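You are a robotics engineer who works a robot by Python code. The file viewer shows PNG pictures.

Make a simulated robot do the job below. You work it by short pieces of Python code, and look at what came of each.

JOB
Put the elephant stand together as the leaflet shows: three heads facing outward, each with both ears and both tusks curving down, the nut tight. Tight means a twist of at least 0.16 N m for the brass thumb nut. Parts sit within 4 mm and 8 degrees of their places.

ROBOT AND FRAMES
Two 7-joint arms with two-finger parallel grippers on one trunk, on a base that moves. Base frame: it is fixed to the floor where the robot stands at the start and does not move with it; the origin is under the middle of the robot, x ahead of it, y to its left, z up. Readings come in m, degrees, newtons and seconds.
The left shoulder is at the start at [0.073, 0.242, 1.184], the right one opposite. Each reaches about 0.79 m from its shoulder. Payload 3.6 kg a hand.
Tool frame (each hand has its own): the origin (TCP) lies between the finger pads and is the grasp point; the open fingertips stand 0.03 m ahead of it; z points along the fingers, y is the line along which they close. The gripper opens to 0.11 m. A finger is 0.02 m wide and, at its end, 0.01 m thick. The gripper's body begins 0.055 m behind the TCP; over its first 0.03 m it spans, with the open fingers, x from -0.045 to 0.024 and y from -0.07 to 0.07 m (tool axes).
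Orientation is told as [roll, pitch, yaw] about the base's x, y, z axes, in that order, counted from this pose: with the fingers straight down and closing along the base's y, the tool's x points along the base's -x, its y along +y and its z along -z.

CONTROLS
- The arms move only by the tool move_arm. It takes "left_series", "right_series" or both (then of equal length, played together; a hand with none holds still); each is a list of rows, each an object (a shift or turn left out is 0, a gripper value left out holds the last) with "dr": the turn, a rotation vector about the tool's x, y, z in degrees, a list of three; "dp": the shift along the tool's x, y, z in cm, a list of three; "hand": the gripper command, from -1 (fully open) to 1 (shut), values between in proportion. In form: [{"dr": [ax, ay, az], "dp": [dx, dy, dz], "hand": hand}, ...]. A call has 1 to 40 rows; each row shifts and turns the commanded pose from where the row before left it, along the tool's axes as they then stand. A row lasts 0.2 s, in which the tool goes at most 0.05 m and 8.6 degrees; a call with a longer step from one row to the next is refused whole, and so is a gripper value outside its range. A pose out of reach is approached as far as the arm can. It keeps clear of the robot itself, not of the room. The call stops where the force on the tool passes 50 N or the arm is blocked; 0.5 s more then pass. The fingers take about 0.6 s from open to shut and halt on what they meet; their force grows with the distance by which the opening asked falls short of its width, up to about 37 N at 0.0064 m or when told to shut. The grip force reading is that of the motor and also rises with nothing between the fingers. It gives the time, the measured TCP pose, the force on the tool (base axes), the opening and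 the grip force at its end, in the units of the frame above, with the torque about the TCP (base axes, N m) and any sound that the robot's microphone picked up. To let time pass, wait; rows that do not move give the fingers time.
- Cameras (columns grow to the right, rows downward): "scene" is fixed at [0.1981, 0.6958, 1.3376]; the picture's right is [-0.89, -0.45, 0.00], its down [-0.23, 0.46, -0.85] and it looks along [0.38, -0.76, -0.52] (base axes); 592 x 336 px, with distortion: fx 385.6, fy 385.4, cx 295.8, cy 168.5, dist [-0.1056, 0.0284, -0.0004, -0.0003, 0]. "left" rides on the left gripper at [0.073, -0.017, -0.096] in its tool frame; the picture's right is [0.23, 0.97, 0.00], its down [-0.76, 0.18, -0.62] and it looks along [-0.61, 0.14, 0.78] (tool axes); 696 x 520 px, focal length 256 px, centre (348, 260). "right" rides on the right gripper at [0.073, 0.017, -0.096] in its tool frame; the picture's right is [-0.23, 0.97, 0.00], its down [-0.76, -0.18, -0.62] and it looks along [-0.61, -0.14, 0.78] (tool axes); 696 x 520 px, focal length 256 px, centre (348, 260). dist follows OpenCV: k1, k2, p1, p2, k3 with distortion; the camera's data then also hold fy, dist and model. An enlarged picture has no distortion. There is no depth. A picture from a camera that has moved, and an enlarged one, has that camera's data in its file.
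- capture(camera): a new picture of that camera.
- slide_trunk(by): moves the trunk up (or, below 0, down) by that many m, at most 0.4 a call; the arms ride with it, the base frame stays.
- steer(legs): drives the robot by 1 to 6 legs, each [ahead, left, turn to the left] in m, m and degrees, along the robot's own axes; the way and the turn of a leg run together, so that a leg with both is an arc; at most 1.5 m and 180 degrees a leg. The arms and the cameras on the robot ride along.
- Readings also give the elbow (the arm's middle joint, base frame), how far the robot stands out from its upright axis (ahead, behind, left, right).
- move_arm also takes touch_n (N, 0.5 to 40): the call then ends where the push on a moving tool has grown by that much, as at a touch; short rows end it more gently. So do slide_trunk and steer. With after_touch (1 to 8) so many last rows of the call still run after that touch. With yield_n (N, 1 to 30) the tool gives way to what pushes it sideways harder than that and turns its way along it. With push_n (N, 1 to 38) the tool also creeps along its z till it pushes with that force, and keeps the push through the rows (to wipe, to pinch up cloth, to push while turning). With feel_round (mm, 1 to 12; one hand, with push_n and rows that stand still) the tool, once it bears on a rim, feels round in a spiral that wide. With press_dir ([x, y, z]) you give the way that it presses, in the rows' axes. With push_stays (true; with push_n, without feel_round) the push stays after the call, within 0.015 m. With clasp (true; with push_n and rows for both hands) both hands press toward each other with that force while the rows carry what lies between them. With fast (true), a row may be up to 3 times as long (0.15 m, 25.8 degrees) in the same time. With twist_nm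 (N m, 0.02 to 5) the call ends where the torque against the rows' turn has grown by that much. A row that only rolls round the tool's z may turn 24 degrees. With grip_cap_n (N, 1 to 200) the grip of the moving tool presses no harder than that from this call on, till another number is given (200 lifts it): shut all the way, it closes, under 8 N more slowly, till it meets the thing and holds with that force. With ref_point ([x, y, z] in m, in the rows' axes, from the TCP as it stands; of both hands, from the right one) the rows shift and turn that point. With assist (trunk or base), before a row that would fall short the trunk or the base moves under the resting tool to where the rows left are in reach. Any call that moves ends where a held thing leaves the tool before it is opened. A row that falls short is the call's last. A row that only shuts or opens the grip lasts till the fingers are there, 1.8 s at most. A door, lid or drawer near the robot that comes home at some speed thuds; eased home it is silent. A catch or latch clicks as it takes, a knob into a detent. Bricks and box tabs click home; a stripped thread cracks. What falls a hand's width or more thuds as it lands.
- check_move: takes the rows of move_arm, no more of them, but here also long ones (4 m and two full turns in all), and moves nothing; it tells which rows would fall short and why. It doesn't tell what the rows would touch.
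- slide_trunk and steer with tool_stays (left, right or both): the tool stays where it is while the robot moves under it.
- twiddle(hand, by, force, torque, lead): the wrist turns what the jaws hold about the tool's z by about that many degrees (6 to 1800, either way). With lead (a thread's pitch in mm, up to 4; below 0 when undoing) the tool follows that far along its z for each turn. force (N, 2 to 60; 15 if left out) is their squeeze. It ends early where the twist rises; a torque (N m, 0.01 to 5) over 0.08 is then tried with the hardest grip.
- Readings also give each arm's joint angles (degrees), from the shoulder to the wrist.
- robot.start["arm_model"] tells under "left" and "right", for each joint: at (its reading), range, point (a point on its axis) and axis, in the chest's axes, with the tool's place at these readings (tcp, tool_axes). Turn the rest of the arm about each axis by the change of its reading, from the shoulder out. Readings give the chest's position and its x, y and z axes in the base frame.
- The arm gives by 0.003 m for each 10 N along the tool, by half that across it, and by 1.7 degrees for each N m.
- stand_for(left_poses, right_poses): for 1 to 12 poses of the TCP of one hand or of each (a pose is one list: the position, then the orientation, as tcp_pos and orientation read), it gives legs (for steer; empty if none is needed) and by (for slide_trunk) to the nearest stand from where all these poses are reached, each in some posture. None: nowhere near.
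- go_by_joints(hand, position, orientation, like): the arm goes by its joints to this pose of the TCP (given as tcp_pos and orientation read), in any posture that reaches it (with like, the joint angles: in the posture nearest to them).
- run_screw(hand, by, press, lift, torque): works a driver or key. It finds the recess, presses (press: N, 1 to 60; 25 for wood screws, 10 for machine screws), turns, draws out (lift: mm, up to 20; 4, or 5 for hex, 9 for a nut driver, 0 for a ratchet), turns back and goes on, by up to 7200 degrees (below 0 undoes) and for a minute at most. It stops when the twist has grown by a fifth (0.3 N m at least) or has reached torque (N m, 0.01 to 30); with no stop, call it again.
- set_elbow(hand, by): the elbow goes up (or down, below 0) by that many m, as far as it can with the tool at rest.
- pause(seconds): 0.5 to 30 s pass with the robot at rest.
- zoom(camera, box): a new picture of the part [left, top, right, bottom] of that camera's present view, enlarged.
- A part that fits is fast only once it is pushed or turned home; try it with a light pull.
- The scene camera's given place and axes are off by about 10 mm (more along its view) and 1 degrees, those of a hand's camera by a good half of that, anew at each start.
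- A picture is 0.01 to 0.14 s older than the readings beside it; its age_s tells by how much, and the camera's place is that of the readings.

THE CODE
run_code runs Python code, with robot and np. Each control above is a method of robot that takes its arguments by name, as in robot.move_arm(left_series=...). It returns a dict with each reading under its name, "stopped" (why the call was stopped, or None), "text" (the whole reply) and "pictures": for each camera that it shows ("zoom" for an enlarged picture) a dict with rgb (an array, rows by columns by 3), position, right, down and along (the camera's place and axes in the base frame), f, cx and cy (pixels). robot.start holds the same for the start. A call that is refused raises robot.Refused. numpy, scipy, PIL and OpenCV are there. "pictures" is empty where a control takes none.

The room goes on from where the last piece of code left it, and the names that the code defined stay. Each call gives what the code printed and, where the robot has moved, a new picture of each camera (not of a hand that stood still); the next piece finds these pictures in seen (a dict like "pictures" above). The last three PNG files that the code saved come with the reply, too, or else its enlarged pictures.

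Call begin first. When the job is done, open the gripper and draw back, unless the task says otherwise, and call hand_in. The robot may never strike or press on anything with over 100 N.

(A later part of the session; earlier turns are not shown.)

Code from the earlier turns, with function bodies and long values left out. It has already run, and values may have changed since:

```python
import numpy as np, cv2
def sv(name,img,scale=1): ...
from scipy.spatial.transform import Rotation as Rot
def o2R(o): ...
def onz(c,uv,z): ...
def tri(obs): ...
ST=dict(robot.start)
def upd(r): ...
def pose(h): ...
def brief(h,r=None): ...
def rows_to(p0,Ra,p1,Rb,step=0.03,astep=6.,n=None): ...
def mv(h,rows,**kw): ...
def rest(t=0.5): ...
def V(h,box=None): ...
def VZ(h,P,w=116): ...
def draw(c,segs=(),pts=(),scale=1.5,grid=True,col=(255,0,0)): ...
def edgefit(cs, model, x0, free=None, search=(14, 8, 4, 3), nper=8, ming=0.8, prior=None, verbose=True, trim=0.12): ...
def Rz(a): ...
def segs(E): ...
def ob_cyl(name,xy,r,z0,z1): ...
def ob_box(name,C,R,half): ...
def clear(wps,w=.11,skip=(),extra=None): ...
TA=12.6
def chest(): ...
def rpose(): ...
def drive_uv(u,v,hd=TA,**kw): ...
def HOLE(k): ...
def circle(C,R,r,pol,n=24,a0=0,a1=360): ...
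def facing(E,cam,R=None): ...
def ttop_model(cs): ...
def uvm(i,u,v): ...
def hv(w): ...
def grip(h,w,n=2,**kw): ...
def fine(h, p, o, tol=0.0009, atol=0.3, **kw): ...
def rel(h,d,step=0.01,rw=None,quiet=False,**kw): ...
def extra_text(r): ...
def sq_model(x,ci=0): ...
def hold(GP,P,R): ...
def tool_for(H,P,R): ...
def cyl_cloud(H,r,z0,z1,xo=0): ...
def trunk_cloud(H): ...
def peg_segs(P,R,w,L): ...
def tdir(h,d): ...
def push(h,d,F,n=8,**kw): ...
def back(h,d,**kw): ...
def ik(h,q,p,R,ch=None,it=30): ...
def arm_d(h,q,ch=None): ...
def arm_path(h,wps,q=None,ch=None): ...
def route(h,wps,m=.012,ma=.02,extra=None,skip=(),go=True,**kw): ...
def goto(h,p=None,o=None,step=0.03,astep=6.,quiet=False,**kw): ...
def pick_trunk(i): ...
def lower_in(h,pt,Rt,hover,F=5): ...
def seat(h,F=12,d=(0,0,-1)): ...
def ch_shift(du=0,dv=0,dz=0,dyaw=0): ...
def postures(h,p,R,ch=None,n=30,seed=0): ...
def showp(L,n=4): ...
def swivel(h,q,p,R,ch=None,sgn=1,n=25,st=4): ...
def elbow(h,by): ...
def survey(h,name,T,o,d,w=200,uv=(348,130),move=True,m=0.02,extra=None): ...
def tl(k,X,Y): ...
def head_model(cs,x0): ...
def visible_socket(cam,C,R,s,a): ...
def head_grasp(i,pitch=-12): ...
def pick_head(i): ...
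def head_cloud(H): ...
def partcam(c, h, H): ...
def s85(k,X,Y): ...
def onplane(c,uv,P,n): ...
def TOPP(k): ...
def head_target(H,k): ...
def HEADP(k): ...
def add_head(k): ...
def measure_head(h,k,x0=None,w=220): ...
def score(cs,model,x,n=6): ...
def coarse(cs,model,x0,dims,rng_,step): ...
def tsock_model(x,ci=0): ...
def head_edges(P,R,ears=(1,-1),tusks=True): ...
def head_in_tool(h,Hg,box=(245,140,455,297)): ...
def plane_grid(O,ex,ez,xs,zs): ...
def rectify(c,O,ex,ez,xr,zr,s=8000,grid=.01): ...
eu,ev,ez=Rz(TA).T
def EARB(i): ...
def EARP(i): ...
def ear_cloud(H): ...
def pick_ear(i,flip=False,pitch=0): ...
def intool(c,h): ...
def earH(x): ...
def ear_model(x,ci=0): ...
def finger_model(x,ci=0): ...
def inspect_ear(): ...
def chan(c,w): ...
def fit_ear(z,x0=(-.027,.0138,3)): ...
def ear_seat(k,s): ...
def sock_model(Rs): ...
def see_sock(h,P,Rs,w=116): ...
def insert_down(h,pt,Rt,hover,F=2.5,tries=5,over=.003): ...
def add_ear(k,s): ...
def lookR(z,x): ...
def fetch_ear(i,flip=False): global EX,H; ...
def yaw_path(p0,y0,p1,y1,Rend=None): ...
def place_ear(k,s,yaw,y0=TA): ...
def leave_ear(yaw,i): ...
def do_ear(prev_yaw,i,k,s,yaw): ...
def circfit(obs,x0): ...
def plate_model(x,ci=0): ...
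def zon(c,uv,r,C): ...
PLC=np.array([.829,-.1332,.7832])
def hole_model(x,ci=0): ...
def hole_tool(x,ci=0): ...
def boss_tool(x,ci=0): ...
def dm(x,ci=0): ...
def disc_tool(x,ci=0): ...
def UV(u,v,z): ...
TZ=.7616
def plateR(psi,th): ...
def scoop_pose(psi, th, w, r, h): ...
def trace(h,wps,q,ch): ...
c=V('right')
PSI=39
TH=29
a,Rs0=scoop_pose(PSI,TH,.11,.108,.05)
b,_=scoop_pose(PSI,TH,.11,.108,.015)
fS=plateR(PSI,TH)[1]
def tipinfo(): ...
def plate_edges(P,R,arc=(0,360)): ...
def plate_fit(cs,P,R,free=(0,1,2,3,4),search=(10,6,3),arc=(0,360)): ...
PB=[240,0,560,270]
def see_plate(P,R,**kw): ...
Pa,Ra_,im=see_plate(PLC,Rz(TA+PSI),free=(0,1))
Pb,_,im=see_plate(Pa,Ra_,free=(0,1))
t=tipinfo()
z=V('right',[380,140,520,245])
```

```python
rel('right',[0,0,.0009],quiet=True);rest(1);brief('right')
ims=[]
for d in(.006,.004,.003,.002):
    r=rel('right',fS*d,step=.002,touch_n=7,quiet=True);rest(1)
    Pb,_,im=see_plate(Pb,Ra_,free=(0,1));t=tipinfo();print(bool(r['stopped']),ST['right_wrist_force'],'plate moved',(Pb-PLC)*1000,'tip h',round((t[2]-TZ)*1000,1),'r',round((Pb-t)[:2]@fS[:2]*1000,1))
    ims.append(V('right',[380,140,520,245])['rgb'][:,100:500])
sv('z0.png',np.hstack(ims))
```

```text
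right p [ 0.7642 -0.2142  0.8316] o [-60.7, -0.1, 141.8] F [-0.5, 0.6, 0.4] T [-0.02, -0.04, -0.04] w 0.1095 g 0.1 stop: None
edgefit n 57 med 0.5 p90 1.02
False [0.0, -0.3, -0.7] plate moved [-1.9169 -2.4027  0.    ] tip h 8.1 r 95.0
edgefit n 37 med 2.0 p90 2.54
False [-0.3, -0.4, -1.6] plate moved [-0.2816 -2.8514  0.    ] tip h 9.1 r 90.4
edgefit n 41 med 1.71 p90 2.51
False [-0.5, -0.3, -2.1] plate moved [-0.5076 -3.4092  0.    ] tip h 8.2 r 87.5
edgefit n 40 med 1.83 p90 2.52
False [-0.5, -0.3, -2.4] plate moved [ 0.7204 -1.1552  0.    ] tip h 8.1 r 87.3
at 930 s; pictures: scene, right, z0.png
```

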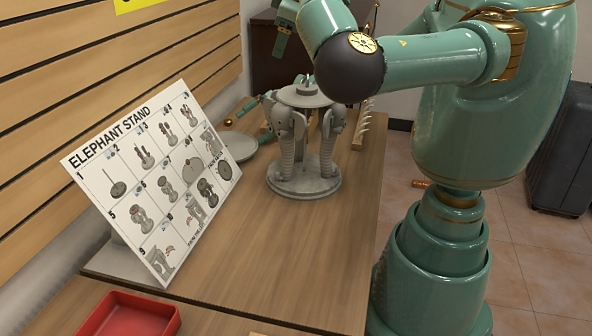

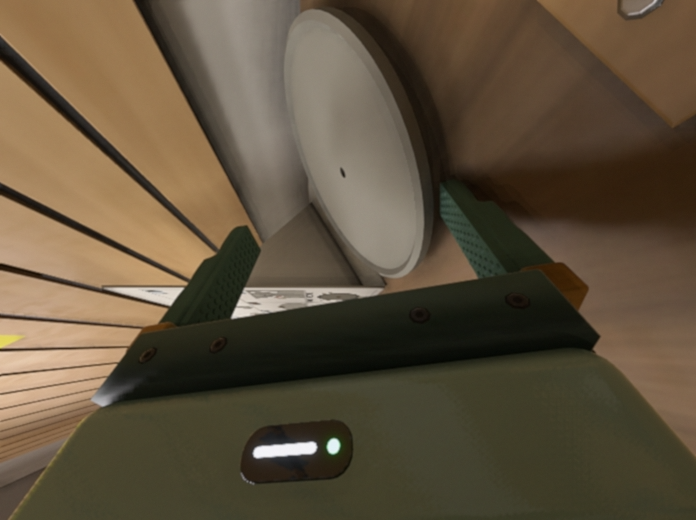

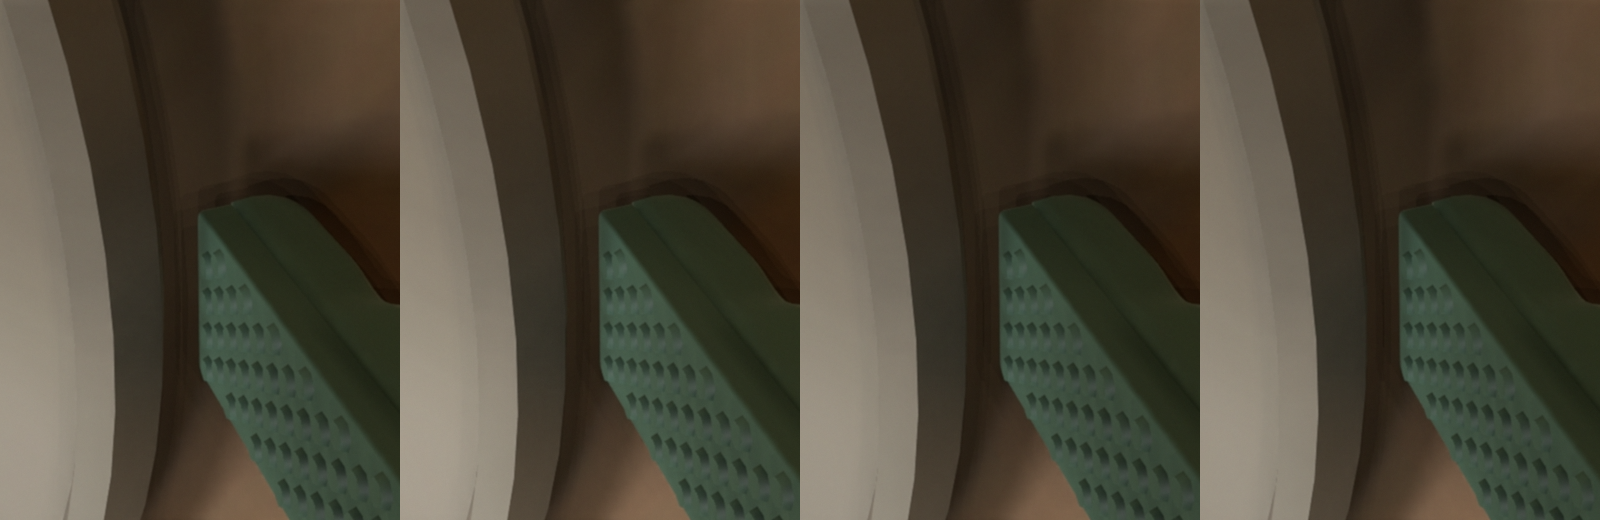

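```python
def tiltinfo(P,R):
    n=R[:,2];return 'P',(P-PLC)*1000,'tilt fwd',np.degrees(np.arcsin(n@fS)).round(2),'side',np.degrees(np.arcsin(n@np.cross(fS,ez))).round(2)
z=V('right',PB);zl=VZ('left',PLC,160)
Pc,Rc_=plate_fit([z],Pb,Ra_,search=(16,10,5,3));print(tiltinfo(Pc,Rc_))
t=tipinfo();print('tip in plate frame',Rc_.T@(t-Pc)*1000)
sv('z0.png',np.hstack([draw(z,segs(plate_edges(Pc,Rc_)),scale=1,grid=False),draw(zl,segs(plate_edges(Pc,Rc_))+segs(circle(PLC,np.eye(3),.0043,0)),scale=1,grid=False)]))
```

```text
edgefit n 52 med 0.78 p90 2.2
('P', array([ 7.4044,  7.9612, -5.8968]), 'tilt fwd', np.float64(-2.79), 'side', np.float64(-0.42))
tip in plate frame [-98.8488   0.4372  -2.7833]
at 930 s; pictures: z0.png
```

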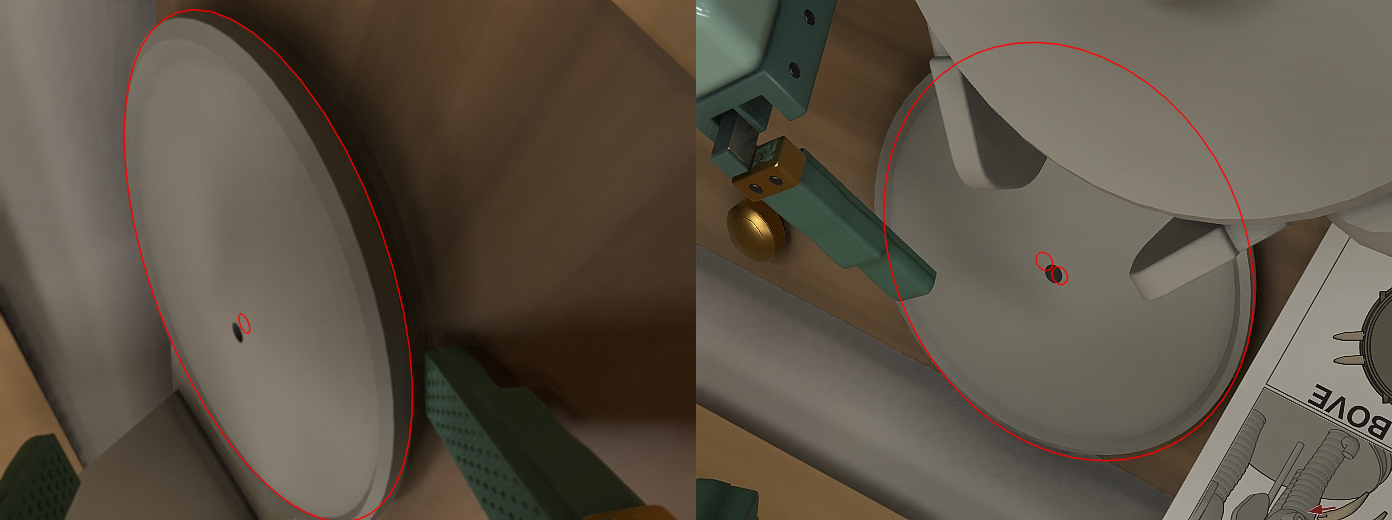

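```python
Ph,r=tri([(z,(237.5,332.5)),(zl,(357.5,273.5))]);print((Ph-PLC)*1000,r)
def plate_model(R):
    def m(x,ci): return plate_edges(x[:3],R@Rot.from_rotvec(np.radians([x[3],x[4],0])).as_matrix())
    return m
x,s=coarse([z],plate_model(Ra_),np.r_[Ph+[0,0,.0024],0,0],(2,4),(.002,4),(.0005,.5));print(x,s)
Pc,Rc_=plate_fit([z],x[:3],Ra_@Rot.from_euler('y',x[4],degrees=True).as_matrix(),search=(5,3));print(tiltinfo(Pc,Rc_))
t=tipinfo();print('tip in plate frame',Rc_.T@(t-Pc)*1000)
sv('z0.png',np.hstack([draw(z,segs(plate_edges(Pc,Rc_)),scale=1,grid=False),draw(zl,segs(plate_edges(Pc,Rc_)),scale=1,grid=False)]))
```

```text
[ 4.3593  6.2026 -2.8533] [0.0001 0.0001]
[ 0.8334 -0.127   0.7827  0.      0.    ] 0.7290811756503567
edgefit n 59 med 0.24 p90 0.66
('P', array([ 4.4765,  6.6376, -0.5801]), 'tilt fwd', np.float64(-0.18), 'side', np.float64(0.22))
tip in plate frame [-95.7788  -1.1218 -12.6195]
at 930 s; pictures: z0.png
```

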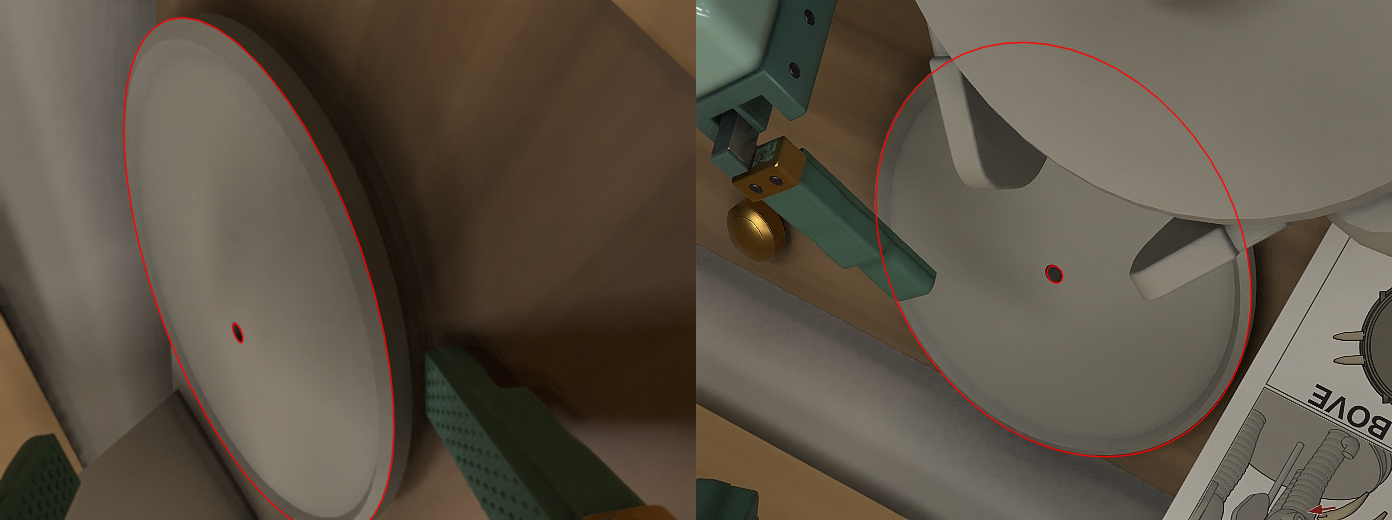

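```python
PP,PR=Pc,Rc_
def track(guess_alpha=None,show=True):
    global PP,PR
    z=V('right',PB);t=z['tcp'][0]+z['tcp'][1]@[0,ST['right_gripper_width']/2,.03]
    R=PR if guess_alpha is None else Rz(TA+PSI)@Rot.from_euler('y',guess_alpha,degrees=True).as_matrix()
    P=t-R@TIPP
    def m(x,ci):
        R2=R@Rot.from_rotvec(np.radians([x[3],x[4],0])).as_matrix();return plate_edges(t-R2@x[:3],R2)
    x,s=coarse([z],m,np.r_[TIPP,0,0],(0,2,4),(.003,.002,3),(.001,.001,.5))
    x=edgefit([z],m,x,nper=1,trim=.5,search=(6,4,3),ming=.5,verbose=False)
    PR=R@Rot.from_rotvec(np.radians([x[3],x[4],0])).as_matrix();PP=t-PR@x[:3]
    n=PR[:,2];print('score',round(score([z],m,x),2),'alpha',np.degrees(np.arcsin(n@fS)).round(1),'side',np.degrees(np.arcsin(n@np.cross(fS,ez))).round(1),'tip in plate',(x[:3]*1000).round(1),'centre uv',(Rz(-TA)@PP).round(4),'F',ST['right_wrist_force'],'w',ST['right_gripper_width'])
    return draw(z,segs(m(x,0)),scale=1,grid=False),x
TIPP=np.array([-.0955,-.001,-.0125])
rel('right',[0,0,-.0006],quiet=True);rel('right',fS*.002,step=.001,quiet=True);rest(1)
ims=[track()[0]]
for al,dz,df in((3,.008,.0015),(6,.008,.0015)):
    rel('right',fS*df+[0,0,dz],step=.002,quiet=True);rest(1);ims.append(track(al)[0])
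sv('z0.png',np.hstack([i[:,50:550] for i in ims]))
```

```text
score 0.75 alpha -0.2 side 0.2 tip in plate [-95.8  -1.4 -12.6] centre uv [ 0.7871 -0.3047  0.7826] F [-1.1, -0.7, -2.1] w 0.1096
score 0.51 alpha 3.4 side -0.0 tip in plate [-93.3  -0.6 -12. ] centre uv [ 0.7869 -0.3046  0.7848] F [0.1, 0.3, 0.0] w 0.1096
score 0.43 alpha 5.0 side -0.3 tip in plate [-99.8  -0.1  -5.4] centre uv [ 0.7924 -0.3001  0.7811] F [0.4, 0.5, -0.5] w 0.1096
at 936 s; pictures: scene, right, z0.png
```

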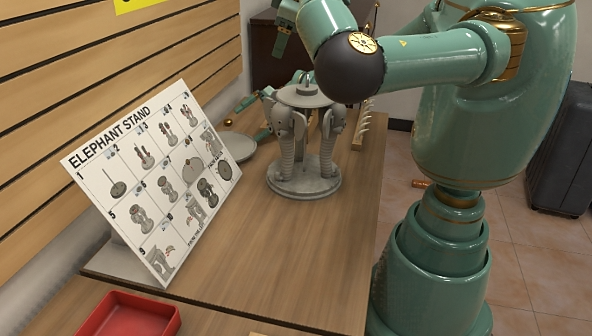

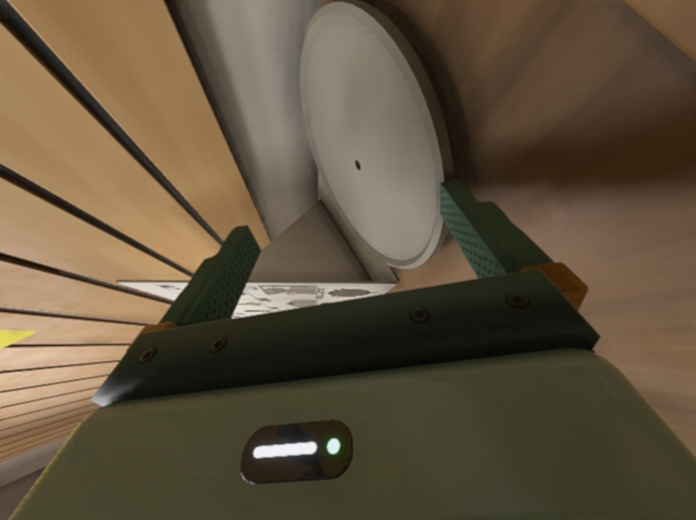

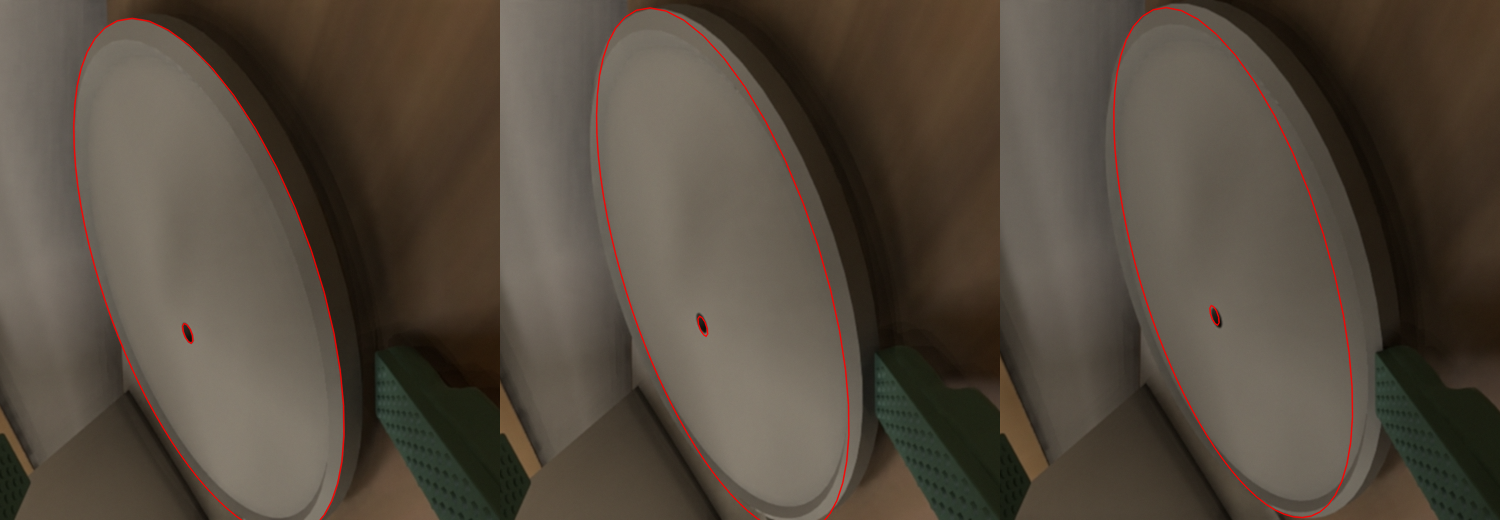

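```python
rel('right',-fS*.015,step=.003,quiet=True);rest(1)
z=V('right',PB);zl=VZ('left',PP,160)
def lm(x,ci): return plate_edges(np.r_[x[:2],.7829],np.eye(3))
x,s=coarse([z],lm,PP[:2],(0,1),(.008,.008),(.001,.001));x=edgefit([z],lm,x,nper=1,trim=.5,search=(6,3));PP=np.r_[x,.7829];PR=Rz(TA+PSI);print(s,PP,Rz(-TA)@PP,'moved',(PP-PLC)*1000)
sv('z0.png',np.hstack([draw(z,segs(lm(x,0)),scale=1,grid=False),draw(zl,segs(lm(x,0)),scale=1,grid=False)]))
```

```text
edgefit n 64 med 0.5 p90 1.25
0.7930919008992272 [ 0.8362 -0.1238  0.7829] [ 0.789  -0.3032  0.7829] moved [ 7.1639  9.4339 -0.3   ]
at 939 s; pictures: scene, right, z0.png
```

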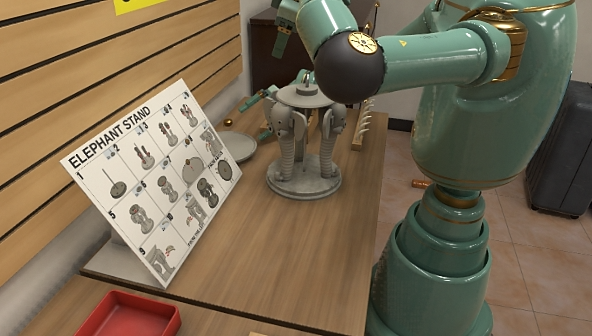

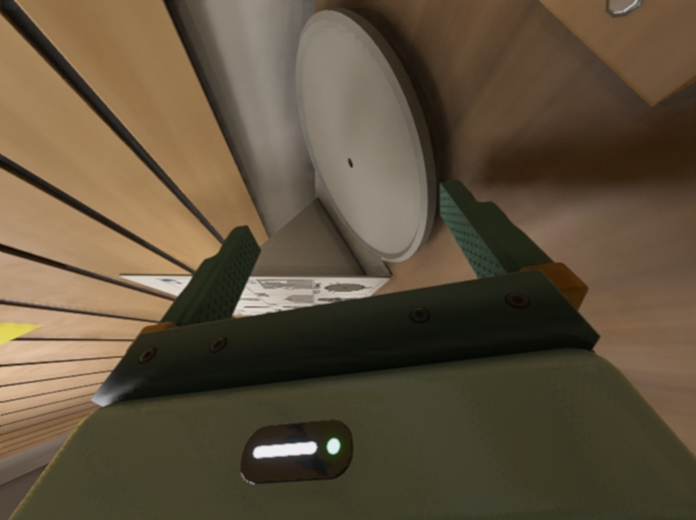

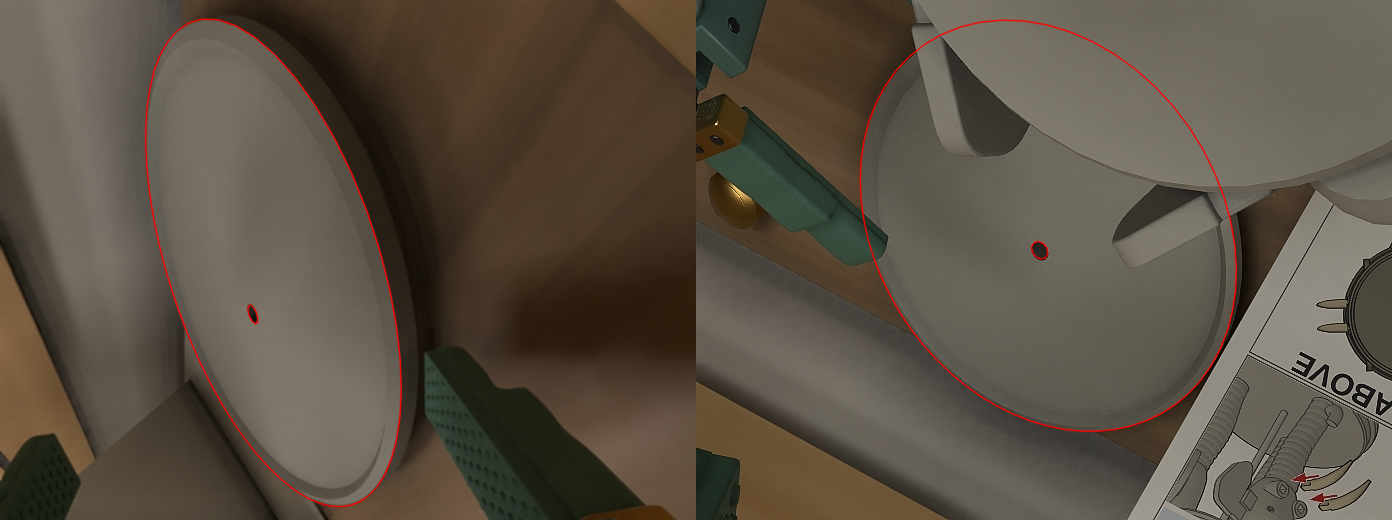

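```python
ob_cyl('plate',PP,.098,.76,.784)
p,R=pose('right')
route('right',[(p+[0,0,.05],R),(p+[0,-.02,.11],plateR(PSI,45)[0]),([.71,-.31,1.02],plateR(PSI,75)[0])],m=.008)
grip('right',.03)
def press_pose(P,psi,pitch=-30):
    R=o2R([0,pitch,TA+psi]);return np.array(P)-R@[.01,0,.03],R
f=Rz(TA+45)@[1,0,0]
C0=np.r_[PP[:2],.7806]-f*.02
C1=C0+UV(.712,-.333,0)-np.r_[PP[:2],0]
a,Rp_=press_pose(C0,45);b,_=press_pose(C1,45)
route('right',[([.74,-.25,.98],Rp_),(a+[0,0,.03],Rp_),(a,Rp_),(b,Rp_)],go=False,skip=['plate'])
C2=UV(.712,-.333+.08,.775);c2,R2=press_pose(C2,90)
for pitch in(-30,-40):
    c2,R2=press_pose(C2,90,pitch);route('right',[([.72,-.25,1.0],o2R([0,pitch,TA+70])),(c2+[0,0,.05],R2),(c2,R2),(c2-ev*.045,R2)],go=False,skip=['plate'])
```

```text
right at [ 0.7106 -0.31    1.02  ] [-15.0, 0.2, 141.5] q [90.1, 37.2, -76.4, 101.9, 111.7, -104.1, -33.4] arm cab 0.099 hand {'plate': 0.011, 'table': 0.016, 'ears': 0.025, 'trunks': 0.032}
right p [ 0.7107 -0.3085  1.02  ] o [-15.0, 0.1, 141.5] F [-0.6, 0.2, 0.1] T [0.0, 0.0, 0.03] w 0.0301 g 0.0 stop: None
{'ears': 0.01, 'table': 0.021, 'H1': 0.033, 'T1': 0.055} ({'H1': 0.066, 'cab': 0.09, 'T1': 0.093}, array([ 68.,  17., -82.,  71.,  74., -59.,  27.]), np.float64(0.0001)) every row is in reach
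{'E11': 0.014, 'table': 0.015, 'H1': 0.022, 'S1': 0.033} ({'H1': 0.02, 'disc': 0.042, 'E11': 0.047}, array([ 71.,  -9., -55.,  17.,  97., -77., -55.]), np.float64(0.1163)) right hand would fall short: row 8 (row 8: the arm is stretched; short by 0.038 m and 0.0 degrees; another posture of the arm reaches the last pose; with assist the robot looks for a place from which the rows are in reach)
{'table': 0.015, 'trunks': 0.025, 'E11': 0.026, 'H1': 0.028} ({'H1': 0.018, 'disc': 0.036, 'E11': 0.042}, array([ 73., -11., -52.,   6., 109., -75., -71.]), np.float64(0.198)) right hand would fall short: row 8 (row 8: the arm is stretched; short by 0.03 m and 0.0 degrees; the last pose is in reach with the trunk moved by -0.1 m; with assist the robot looks for a place from which the rows are in reach)
at 946 s; pictures: scene, right
```

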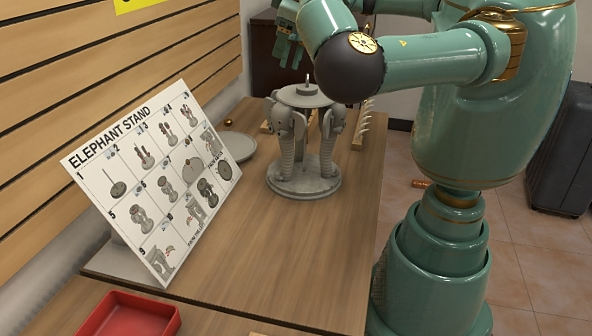

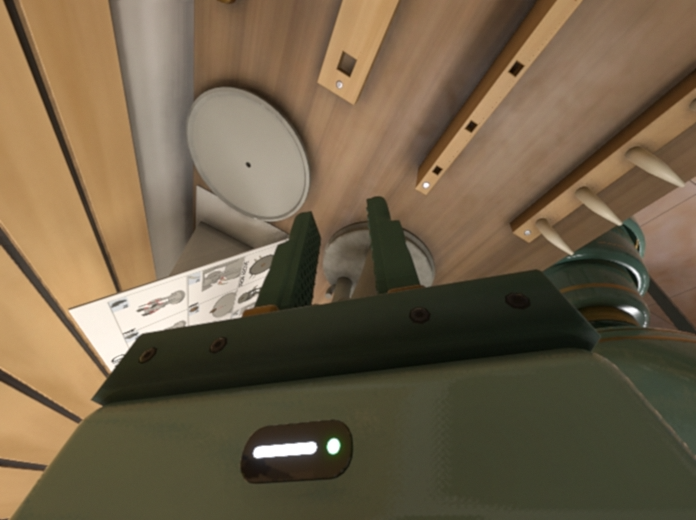

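```python
route('right',[([.72,-.31,1.1],o2R([0,-10,TA+60]))])
route('left',[([.56,.0,1.2],[-10,-15,20])])
r=upd(robot.steer(legs=[[0,0,28]],tool_stays='right'));print(r['stopped'],rpose(),ST['right_joint angles'],ST['right_elbow'],ST['left_tcp_pos'],ST['chest position'])
for psi,pitch in((55,-15),(70,-10)):
    f=Rz(TA+45)@[1,0,0];C0=np.r_[PP[:2],.7806]-f*.02;C1=C0+UV(.714,-.340,0)-np.r_[PP[:2],0]
    a,Rp_=press_pose(C0,psi,pitch);b,_=press_pose(C1,psi,pitch)
    route('right',[([.76,-.22,1.0],Rp_),(a+[0,0,.03],Rp_),(a,Rp_),(b,Rp_)],go=False,skip=['plate'])
C2=UV(.714,-.340+.08,.775)
for pitch in(0,-10,-20):
    c2,R2=press_pose(C2,90,pitch);route('right',[([.76,-.2,1.0],R2),(c2+[0,0,.05],R2),(c2,R2),(c2-ev*.045,R2)],go=False,skip=['plate'])
```

```text
right at [ 0.7206 -0.3094  1.1007] [0.1, -9.8, 72.5] q [109.8, 33.7, -88.6, 90.3, 134.0, -106.4, 30.9] arm cab 0.178 hand {'H1': 0.128, 'disc': 0.144, 'E11': 0.156, 'S1': 0.157}
left at [ 0.562  -0.0001  1.2022] [-10.3, -15.1, 20.3] q [113.4, 49.8, -70.0, 114.2, -123.0, 124.8, -149.7] arm H0 0.264 hand {'rod': 0.093, 'disc': 0.104, 'boss': 0.112, 'H2': 0.113}
None [ 0.1669 -0.2918 39.8   ] [116.4, 80.9, -90.5, 118.5, 138.2, -115.1, 44.5] [0.6287, -0.612, 1.2142] [0.3815, 0.1486, 1.2006] [0.2071, -0.2552, 1.1901]
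{'table': 0.021, 'H1': 0.044, 'ears': 0.048, 'E11': 0.054} ({'H1': 0.071, 'E11': 0.092, 'S1': 0.093}, array([ 79.,  55., -99.,  93.,  89., -61.,  33.]), np.float64(0.0)) every row is in reach
{'table': 0.021, 'H1': 0.046, 'E11': 0.057, 'T1': 0.07} ({'H1': 0.076, 'E11': 0.089, 'S1': 0.095}, array([ 79.,  52., -97.,  88.,  98., -68.,  14.]), np.float64(0.0)) every row is in reach
{'E11': 0.008, 'leaflet': 0.011, 'E2-1': 0.013, 'table': 0.015} ({'E11': 0.02, 'H1': 0.027, 'E2-1': 0.039}, array([ 78.,  36., -93.,  71., 103., -84.,  -1.]), np.float64(0.0)) every row is in reach
{'E11': 0.01, 'table': 0.015, 'E2-1': 0.024, 'leaflet': 0.027} ({'E11': 0.039, 'H1': 0.044, 'E2-1': 0.061}, array([ 77.,  42., -92.,  76., 104., -72.,  -9.]), np.float64(0.0)) every row is in reach
{'E11': 0.012, 'table': 0.015, 'E2-1': 0.038, 'H1': 0.042} ({'E11': 0.061, 'H1': 0.062, 'S1': 0.079}, array([ 75.,  47., -92.,  79., 106., -60., -19.]), np.float64(0.0)) every row is in reach
at 953 s; pictures: scene, right, left
```

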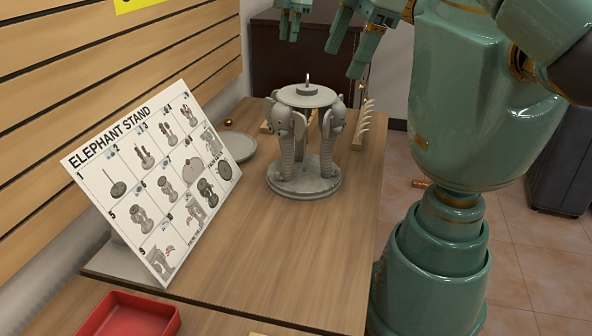

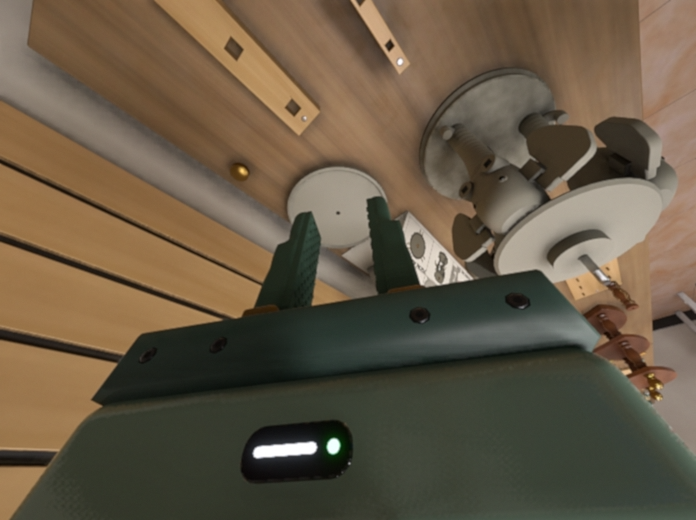

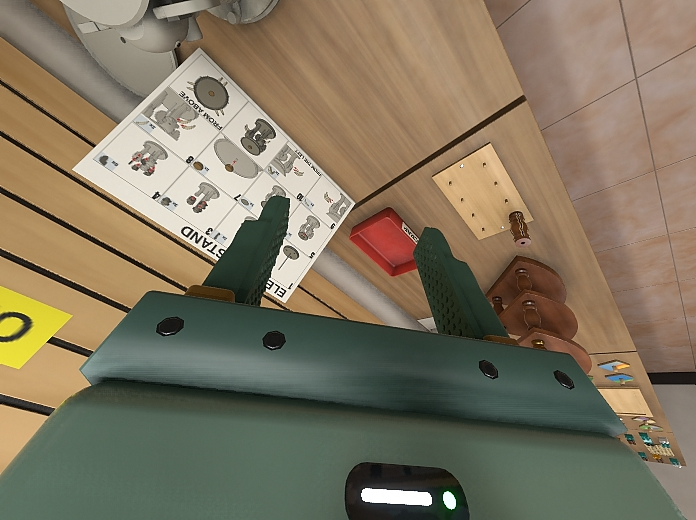

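```python
def level_fit(P,h='right',w=300,rg=.008):
    z=VZ(h,P,w);x,s=coarse([z],lm,P[:2],(0,1),(rg,rg),(.001,.001));x=edgefit([z],lm,x,nper=1,trim=.5,search=(6,3),verbose=False)
    P2=np.r_[x,.7829];print('plate uv',Rz(-TA)@P2,'score',round(s,2));return P2,draw(z,segs(lm(x,0)),scale=1,grid=False)
def slide(h,d,F,step=.004,dirn=(0,0,-1),**kw):
    p,R=pose(h);rows=rows_to(p,R,p+np.array(d),R,step)
    r=mv(h,[{}]*3+rows,push_n=F,press_dir=tdir(h,dirn),**kw);brief(h);print(extra_text(r)[1:]);return r
f=Rz(TA+45)@[1,0,0];C0=np.r_[PP[:2],.7806]-f*.015
a,Rp_=press_pose(C0,70,-12)
route('right',[([.78,-.2,1.0],Rp_),(a+[0,0,.03],Rp_)])
r=goto('right',a-[0,0,.004],Rp_,step=.002,touch_n=3)
push('right',[0,0,-1],12,6)
D=UV(.714,-.338,0)-np.r_[PP[:2],0]
p0=pose('right')[0];slide('right',D*.35,12)
dm=pose('right')[0]-p0;print(dm)
Pn,im=level_fit(PP+[dm[0],dm[1],0],w=420,rg=.012);print('plate moved',(Pn-PP)*1000);sv('z0.png',im)
```

```text
right at [ 0.83   -0.1348  0.8428] [0.2, -11.9, 82.7] q [81.0, 40.2, -90.3, 63.9, 108.0, -73.9, 0.8] arm H1 0.111 hand {'plate': 0.027, 'table': 0.051, 'E11': 0.069, 'leaflet': 0.073}
right p [ 0.8279 -0.1318  0.8097] o [-0.2, -12.3, 82.3] F [0.0, 0.5, 1.9] T [-0.04, 0.06, 0.01] w 0.0299 g 0.1 stop: stopped in row 17 (right hand): the force on the tool changed by as much as was asked; the commanded pose now lies on the row's line, as far along as the tool got
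push moved [-0.1  0.  -0.1] []
right p [ 0.8278 -0.1318  0.8096] o [-0.2, -12.4, 82.3] F [0.6, -1.1, 10.7] T [-0.04, 0.14, 0.0] w 0.03 g 0.0 stop: None
right p [ 0.8064 -0.146   0.8119] o [-0.1, -12.7, 82.2] F [2.1, 2.5, 10.3] T [0.11, 0.08, -0.04] w 0.03 g 0.0 stop: None
[]
[-0.0214 -0.0142  0.0023]
plate uv [ 0.772  -0.3088  0.7829] score 0.54
plate moved [-15.4274  -9.166    0.    ]
at 964 s; pictures: scene, right, z0.png
```

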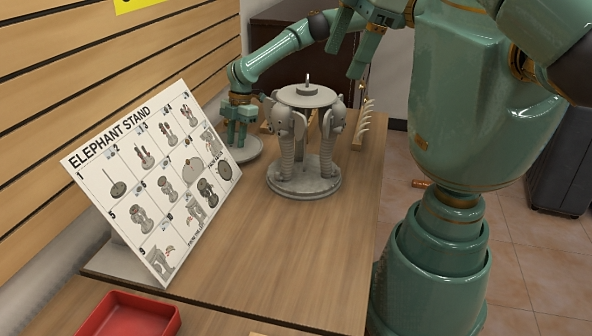

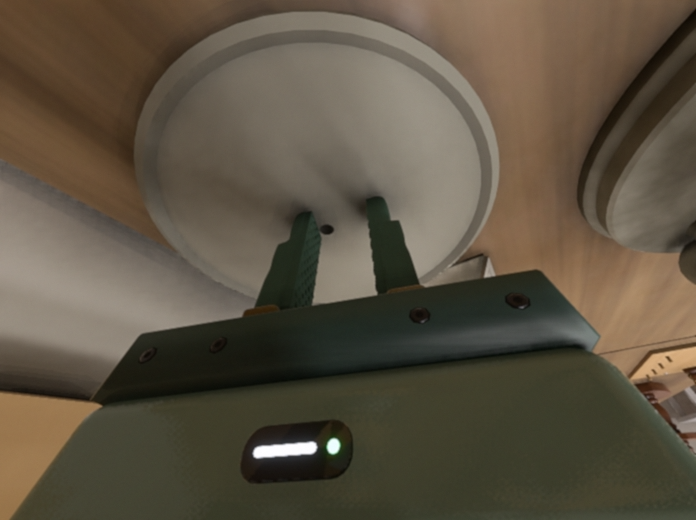

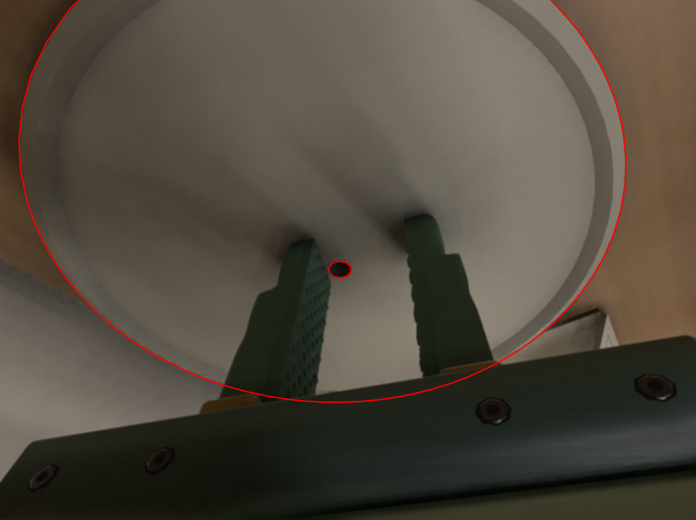

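```python
PP=Pn
for it in range(3):
    D=UV(.714,-.338,0)-np.r_[PP[:2],0]
    if np.linalg.norm(D)<.003: break
    if np.linalg.norm(D)>.035: D*=.035/np.linalg.norm(D)
    p0,R=pose('right');print(clear([(p0,R),(p0+D,R)],.03,skip=['plate','table']))
    slide('right',D,20);dm=pose('right')[0]-p0
    Pn,im=level_fit(PP+[dm[0]*.8,dm[1]*.8,0],w=420,rg=.012);print('hand',dm*1000,'plate moved',(Pn-PP)*1000);PP=Pn
sv('z0.png',im)
```

```text
{'E11': 0.056, 'H1': 0.061, 'S1': 0.08, 'leaflet': 0.082}
right p [ 0.7812 -0.1676  0.8106] o [-0.4, -13.0, 82.0] F [4.9, 3.9, 17.9] T [0.17, 0.13, -0.06] w 0.0291 g 0.0 stop: None
[]
plate uv [ 0.7449 -0.3219  0.7829] score 0.54
hand [-25.2 -21.6  -1.3] plate moved [-23.5868 -18.6798   0.    ]
{'H1': 0.039, 'E11': 0.057, 'ears': 0.059, 'T1': 0.064}
right p [ 0.7539 -0.1913  0.8121] o [-0.4, -13.1, 82.0] F [4.9, 4.1, 17.8] T [0.15, 0.12, -0.08] w 0.0292 g 0.0 stop: None
[]
plate uv [ 0.7146 -0.3367  0.7829] score 0.52
hand [-27.3 -23.7   1.5] plate moved [-26.3083 -21.0699   0.    ]
at 970 s; pictures: scene, right, z0.png
```

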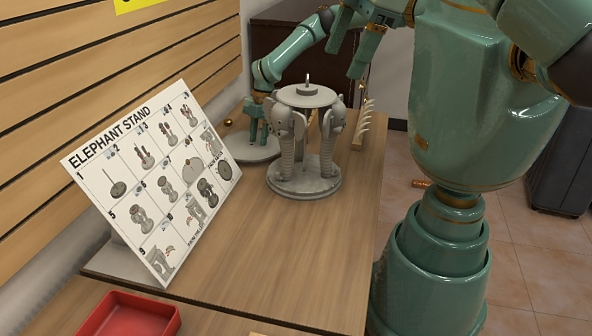

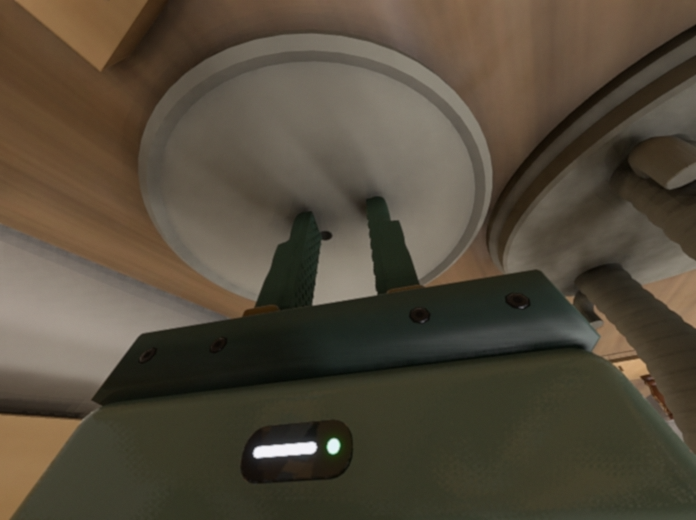

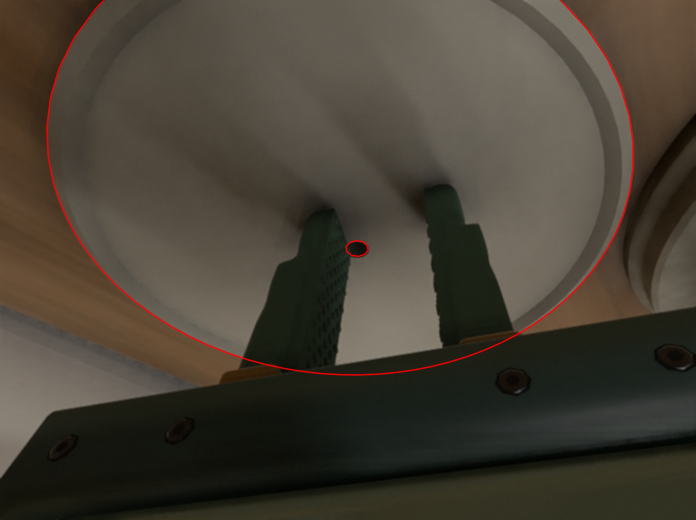

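```python
rel('right',[0,0,.022],step=.004);ob_cyl('plate',PP,.098,.76,.784)
C2=np.r_[PP[:2],.7806]+ev*.081
c2,R2=press_pose(C2,90,-20)
route('right',[(c2+[0,0,.012],R2)],skip=['plate'],step=.02,astep=5)
r=goto('right',c2-[0,0,.004],R2,step=.002,touch_n=3)
push('right',[0,0,-1],16,14);print('sank',(pose('right')[0]-c2)*1000)
def fit_tilt(P,R,w=460,rg=(.003,.003,.003,2),st=(.001,.001,.001,.5),cam='right'):
    z=VZ(cam,P,w);m=plate_model(R)
    x,s=coarse([z],m,np.r_[P,0,0],(0,1,2,4),rg,st);x=edgefit([z],m,x,nper=1,trim=.5,search=(6,4,3),ming=.5,verbose=False)
    R2=R@Rot.from_rotvec(np.radians([x[3],x[4],0])).as_matrix();n=Rz(-TA)@R2[:,2]
    print('plate uv',Rz(-TA)@x[:3],'tilt',np.degrees(np.arccos(n[2])).round(1),'raised toward',(np.degrees(np.arctan2(-n[1],-n[0]))%360).round(0),'score',round(score([z],m,x),2))
    return x[:3],R2,draw(z,segs(m(x,0)),scale=1,grid=False)
def tilted(al,dirn): return Rz(TA+dirn-180)@Rot.from_euler('y',al,degrees=True).as_matrix()
Pt,Rtl,im=fit_tilt(PP+ev*.004+[0,0,.008],tilted(9,270),rg=(.003,.004,.004,4));sv('z0.png',im)
```

```text
right p [ 0.7524 -0.1934  0.8252] o [-0.3, -12.3, 82.4] F [0.1, 0.2, 0.1] T [-0.02, 0.0, 0.02] w 0.0297 g 0.0 stop: None
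right at [ 0.7545 -0.0942  0.8221] [0.0, -20.0, 102.4] q [74.4, 40.5, -85.9, 75.3, 103.8, -66.7, -12.6] arm E11 0.058 hand {'E11': 0.015, 'table': 0.033, 'H1': 0.036, 'leaflet': 0.04}
right p [ 0.7527 -0.0965  0.8112] o [-0.1, -19.9, 102.9] F [1.7, 0.0, 1.0] T [-0.05, 0.01, -0.04] w 0.0297 g 0.0 stop: stopped in row 7 (right hand): the force on the tool changed by as much as was asked; the commanded pose now lies on the row's line, as far along as the tool got
push moved [-0.9  4.5 -6.4] []
right p [ 0.7518 -0.092   0.8048] o [0.2, -20.6, 102.7] F [-2.5, 2.5, 15.8] T [0.06, 0.2, -0.01] w 0.03 g 0.7 stop: None
sank [-1.5603  2.4753 -7.411 ]
plate uv [ 0.7134 -0.3347  0.7851] tilt 11.4 raised toward 270.0 score 0.19
at 978 s; pictures: scene, right, z0.png
```

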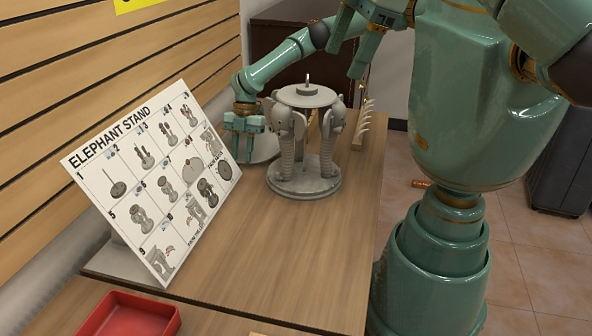

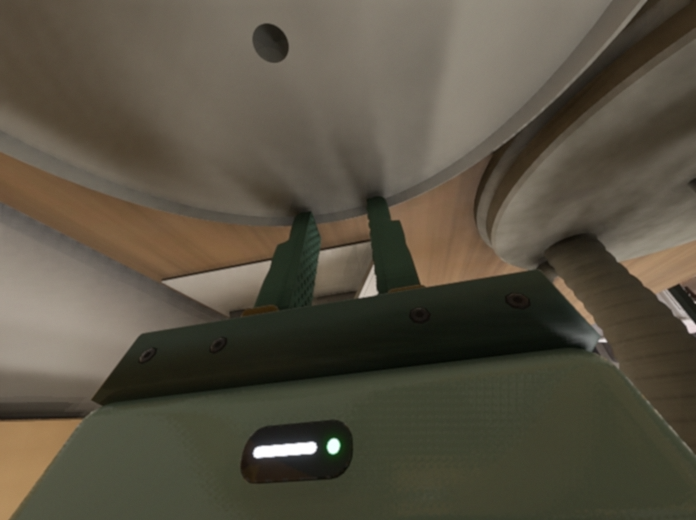

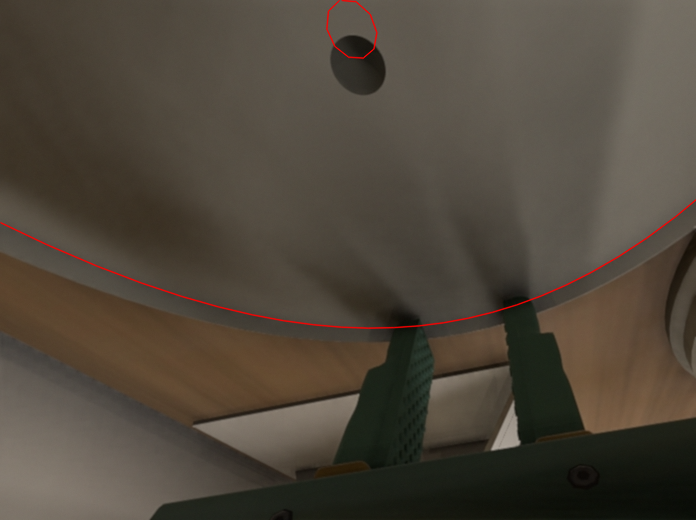

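```python
import inspect
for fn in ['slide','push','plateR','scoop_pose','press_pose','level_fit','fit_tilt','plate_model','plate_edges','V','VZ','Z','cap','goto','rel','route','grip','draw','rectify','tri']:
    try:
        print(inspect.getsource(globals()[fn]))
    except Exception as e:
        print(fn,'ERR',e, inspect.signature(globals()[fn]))
print(brief() if True else '')
```

```text
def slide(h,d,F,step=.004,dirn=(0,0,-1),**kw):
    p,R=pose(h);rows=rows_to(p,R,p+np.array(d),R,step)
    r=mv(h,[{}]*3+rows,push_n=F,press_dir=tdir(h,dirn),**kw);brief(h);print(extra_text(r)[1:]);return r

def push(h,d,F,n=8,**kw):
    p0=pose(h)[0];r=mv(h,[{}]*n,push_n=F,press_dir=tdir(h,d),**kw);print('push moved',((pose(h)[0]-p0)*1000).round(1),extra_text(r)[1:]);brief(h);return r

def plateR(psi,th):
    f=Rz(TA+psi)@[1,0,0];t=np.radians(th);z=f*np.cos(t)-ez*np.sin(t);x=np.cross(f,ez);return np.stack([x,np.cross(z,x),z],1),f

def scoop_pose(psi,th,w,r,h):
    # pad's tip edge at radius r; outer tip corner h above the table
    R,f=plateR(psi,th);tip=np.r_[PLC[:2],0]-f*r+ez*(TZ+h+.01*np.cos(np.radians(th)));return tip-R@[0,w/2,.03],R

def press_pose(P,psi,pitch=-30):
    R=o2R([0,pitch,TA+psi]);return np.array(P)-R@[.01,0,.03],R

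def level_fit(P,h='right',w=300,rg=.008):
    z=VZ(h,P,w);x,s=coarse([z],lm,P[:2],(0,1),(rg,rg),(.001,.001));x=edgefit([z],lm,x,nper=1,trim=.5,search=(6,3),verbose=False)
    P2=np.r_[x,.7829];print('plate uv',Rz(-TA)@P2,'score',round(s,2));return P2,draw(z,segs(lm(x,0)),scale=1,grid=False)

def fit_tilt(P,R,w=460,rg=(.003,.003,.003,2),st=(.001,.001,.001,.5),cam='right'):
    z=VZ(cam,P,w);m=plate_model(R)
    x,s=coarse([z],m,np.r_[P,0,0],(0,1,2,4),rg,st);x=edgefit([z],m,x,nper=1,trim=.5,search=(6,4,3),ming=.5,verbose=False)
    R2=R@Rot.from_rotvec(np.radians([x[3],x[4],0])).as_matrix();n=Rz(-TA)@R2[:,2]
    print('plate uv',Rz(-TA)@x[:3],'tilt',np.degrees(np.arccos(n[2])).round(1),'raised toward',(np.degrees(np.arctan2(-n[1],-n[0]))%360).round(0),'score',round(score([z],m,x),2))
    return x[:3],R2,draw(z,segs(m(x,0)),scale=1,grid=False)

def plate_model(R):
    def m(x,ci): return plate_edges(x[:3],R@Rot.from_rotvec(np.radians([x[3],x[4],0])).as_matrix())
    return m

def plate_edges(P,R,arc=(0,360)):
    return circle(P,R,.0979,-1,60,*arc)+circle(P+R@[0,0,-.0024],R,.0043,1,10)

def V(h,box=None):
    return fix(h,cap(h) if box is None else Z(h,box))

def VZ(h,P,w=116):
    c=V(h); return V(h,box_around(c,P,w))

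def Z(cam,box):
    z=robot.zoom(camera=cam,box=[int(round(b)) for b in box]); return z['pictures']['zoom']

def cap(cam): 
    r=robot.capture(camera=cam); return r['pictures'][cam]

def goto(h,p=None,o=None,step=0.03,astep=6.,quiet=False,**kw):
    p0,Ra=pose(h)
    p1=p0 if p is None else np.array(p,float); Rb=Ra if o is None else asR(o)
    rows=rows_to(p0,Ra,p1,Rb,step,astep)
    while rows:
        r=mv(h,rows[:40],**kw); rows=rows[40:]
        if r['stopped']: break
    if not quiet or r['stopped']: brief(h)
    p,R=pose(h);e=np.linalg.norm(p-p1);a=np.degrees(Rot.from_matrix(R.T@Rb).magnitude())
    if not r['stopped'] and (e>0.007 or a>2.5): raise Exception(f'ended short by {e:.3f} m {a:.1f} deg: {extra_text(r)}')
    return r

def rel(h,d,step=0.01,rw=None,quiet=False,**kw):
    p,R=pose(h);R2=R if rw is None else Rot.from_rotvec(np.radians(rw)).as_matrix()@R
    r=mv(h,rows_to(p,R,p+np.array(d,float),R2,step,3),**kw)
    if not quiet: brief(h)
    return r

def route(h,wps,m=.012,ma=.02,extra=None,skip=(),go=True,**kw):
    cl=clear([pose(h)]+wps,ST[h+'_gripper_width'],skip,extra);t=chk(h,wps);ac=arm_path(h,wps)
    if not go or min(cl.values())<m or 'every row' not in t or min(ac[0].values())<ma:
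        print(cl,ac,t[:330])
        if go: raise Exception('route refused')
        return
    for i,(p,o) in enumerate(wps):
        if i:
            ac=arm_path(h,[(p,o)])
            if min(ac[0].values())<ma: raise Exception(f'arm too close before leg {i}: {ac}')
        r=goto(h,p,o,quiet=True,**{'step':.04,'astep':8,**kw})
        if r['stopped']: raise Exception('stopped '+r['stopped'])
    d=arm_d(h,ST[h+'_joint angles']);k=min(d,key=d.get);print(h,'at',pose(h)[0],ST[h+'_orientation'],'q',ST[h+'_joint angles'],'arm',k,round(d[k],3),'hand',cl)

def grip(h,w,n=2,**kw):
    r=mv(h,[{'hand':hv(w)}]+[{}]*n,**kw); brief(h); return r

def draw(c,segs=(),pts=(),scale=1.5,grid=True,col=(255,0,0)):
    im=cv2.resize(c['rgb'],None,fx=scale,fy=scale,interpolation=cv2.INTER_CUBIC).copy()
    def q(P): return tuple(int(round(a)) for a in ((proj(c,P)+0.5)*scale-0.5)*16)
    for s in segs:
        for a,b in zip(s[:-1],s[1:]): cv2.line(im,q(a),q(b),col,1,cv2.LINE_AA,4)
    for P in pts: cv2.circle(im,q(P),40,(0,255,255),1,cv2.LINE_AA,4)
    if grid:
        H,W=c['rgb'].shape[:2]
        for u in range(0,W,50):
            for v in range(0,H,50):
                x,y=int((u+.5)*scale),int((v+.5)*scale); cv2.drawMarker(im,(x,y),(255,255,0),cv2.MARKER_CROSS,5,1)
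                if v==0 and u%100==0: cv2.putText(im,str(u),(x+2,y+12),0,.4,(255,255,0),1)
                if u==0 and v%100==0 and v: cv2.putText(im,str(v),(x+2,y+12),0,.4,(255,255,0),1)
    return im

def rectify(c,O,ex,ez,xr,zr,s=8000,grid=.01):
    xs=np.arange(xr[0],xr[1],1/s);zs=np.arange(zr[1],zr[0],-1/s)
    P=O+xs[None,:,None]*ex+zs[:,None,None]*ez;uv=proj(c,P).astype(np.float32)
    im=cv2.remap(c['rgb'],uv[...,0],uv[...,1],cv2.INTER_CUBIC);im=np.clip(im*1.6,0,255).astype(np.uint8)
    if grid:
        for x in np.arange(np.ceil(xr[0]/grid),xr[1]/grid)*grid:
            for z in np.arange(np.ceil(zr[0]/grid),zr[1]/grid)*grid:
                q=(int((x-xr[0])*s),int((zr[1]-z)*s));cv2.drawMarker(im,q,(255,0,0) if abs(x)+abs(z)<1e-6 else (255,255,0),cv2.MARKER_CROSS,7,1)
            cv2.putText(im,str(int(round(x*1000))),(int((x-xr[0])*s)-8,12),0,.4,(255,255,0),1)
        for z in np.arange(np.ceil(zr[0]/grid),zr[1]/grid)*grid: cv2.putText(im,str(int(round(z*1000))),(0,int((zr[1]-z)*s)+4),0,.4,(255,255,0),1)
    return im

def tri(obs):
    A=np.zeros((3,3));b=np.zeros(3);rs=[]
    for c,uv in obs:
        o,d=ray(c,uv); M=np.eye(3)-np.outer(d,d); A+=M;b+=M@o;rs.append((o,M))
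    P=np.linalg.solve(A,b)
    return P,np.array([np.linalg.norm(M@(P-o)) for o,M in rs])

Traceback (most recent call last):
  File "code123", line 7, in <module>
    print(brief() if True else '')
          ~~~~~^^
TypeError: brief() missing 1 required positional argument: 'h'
at 978 s; pictures: none, as the robot has not moved
```

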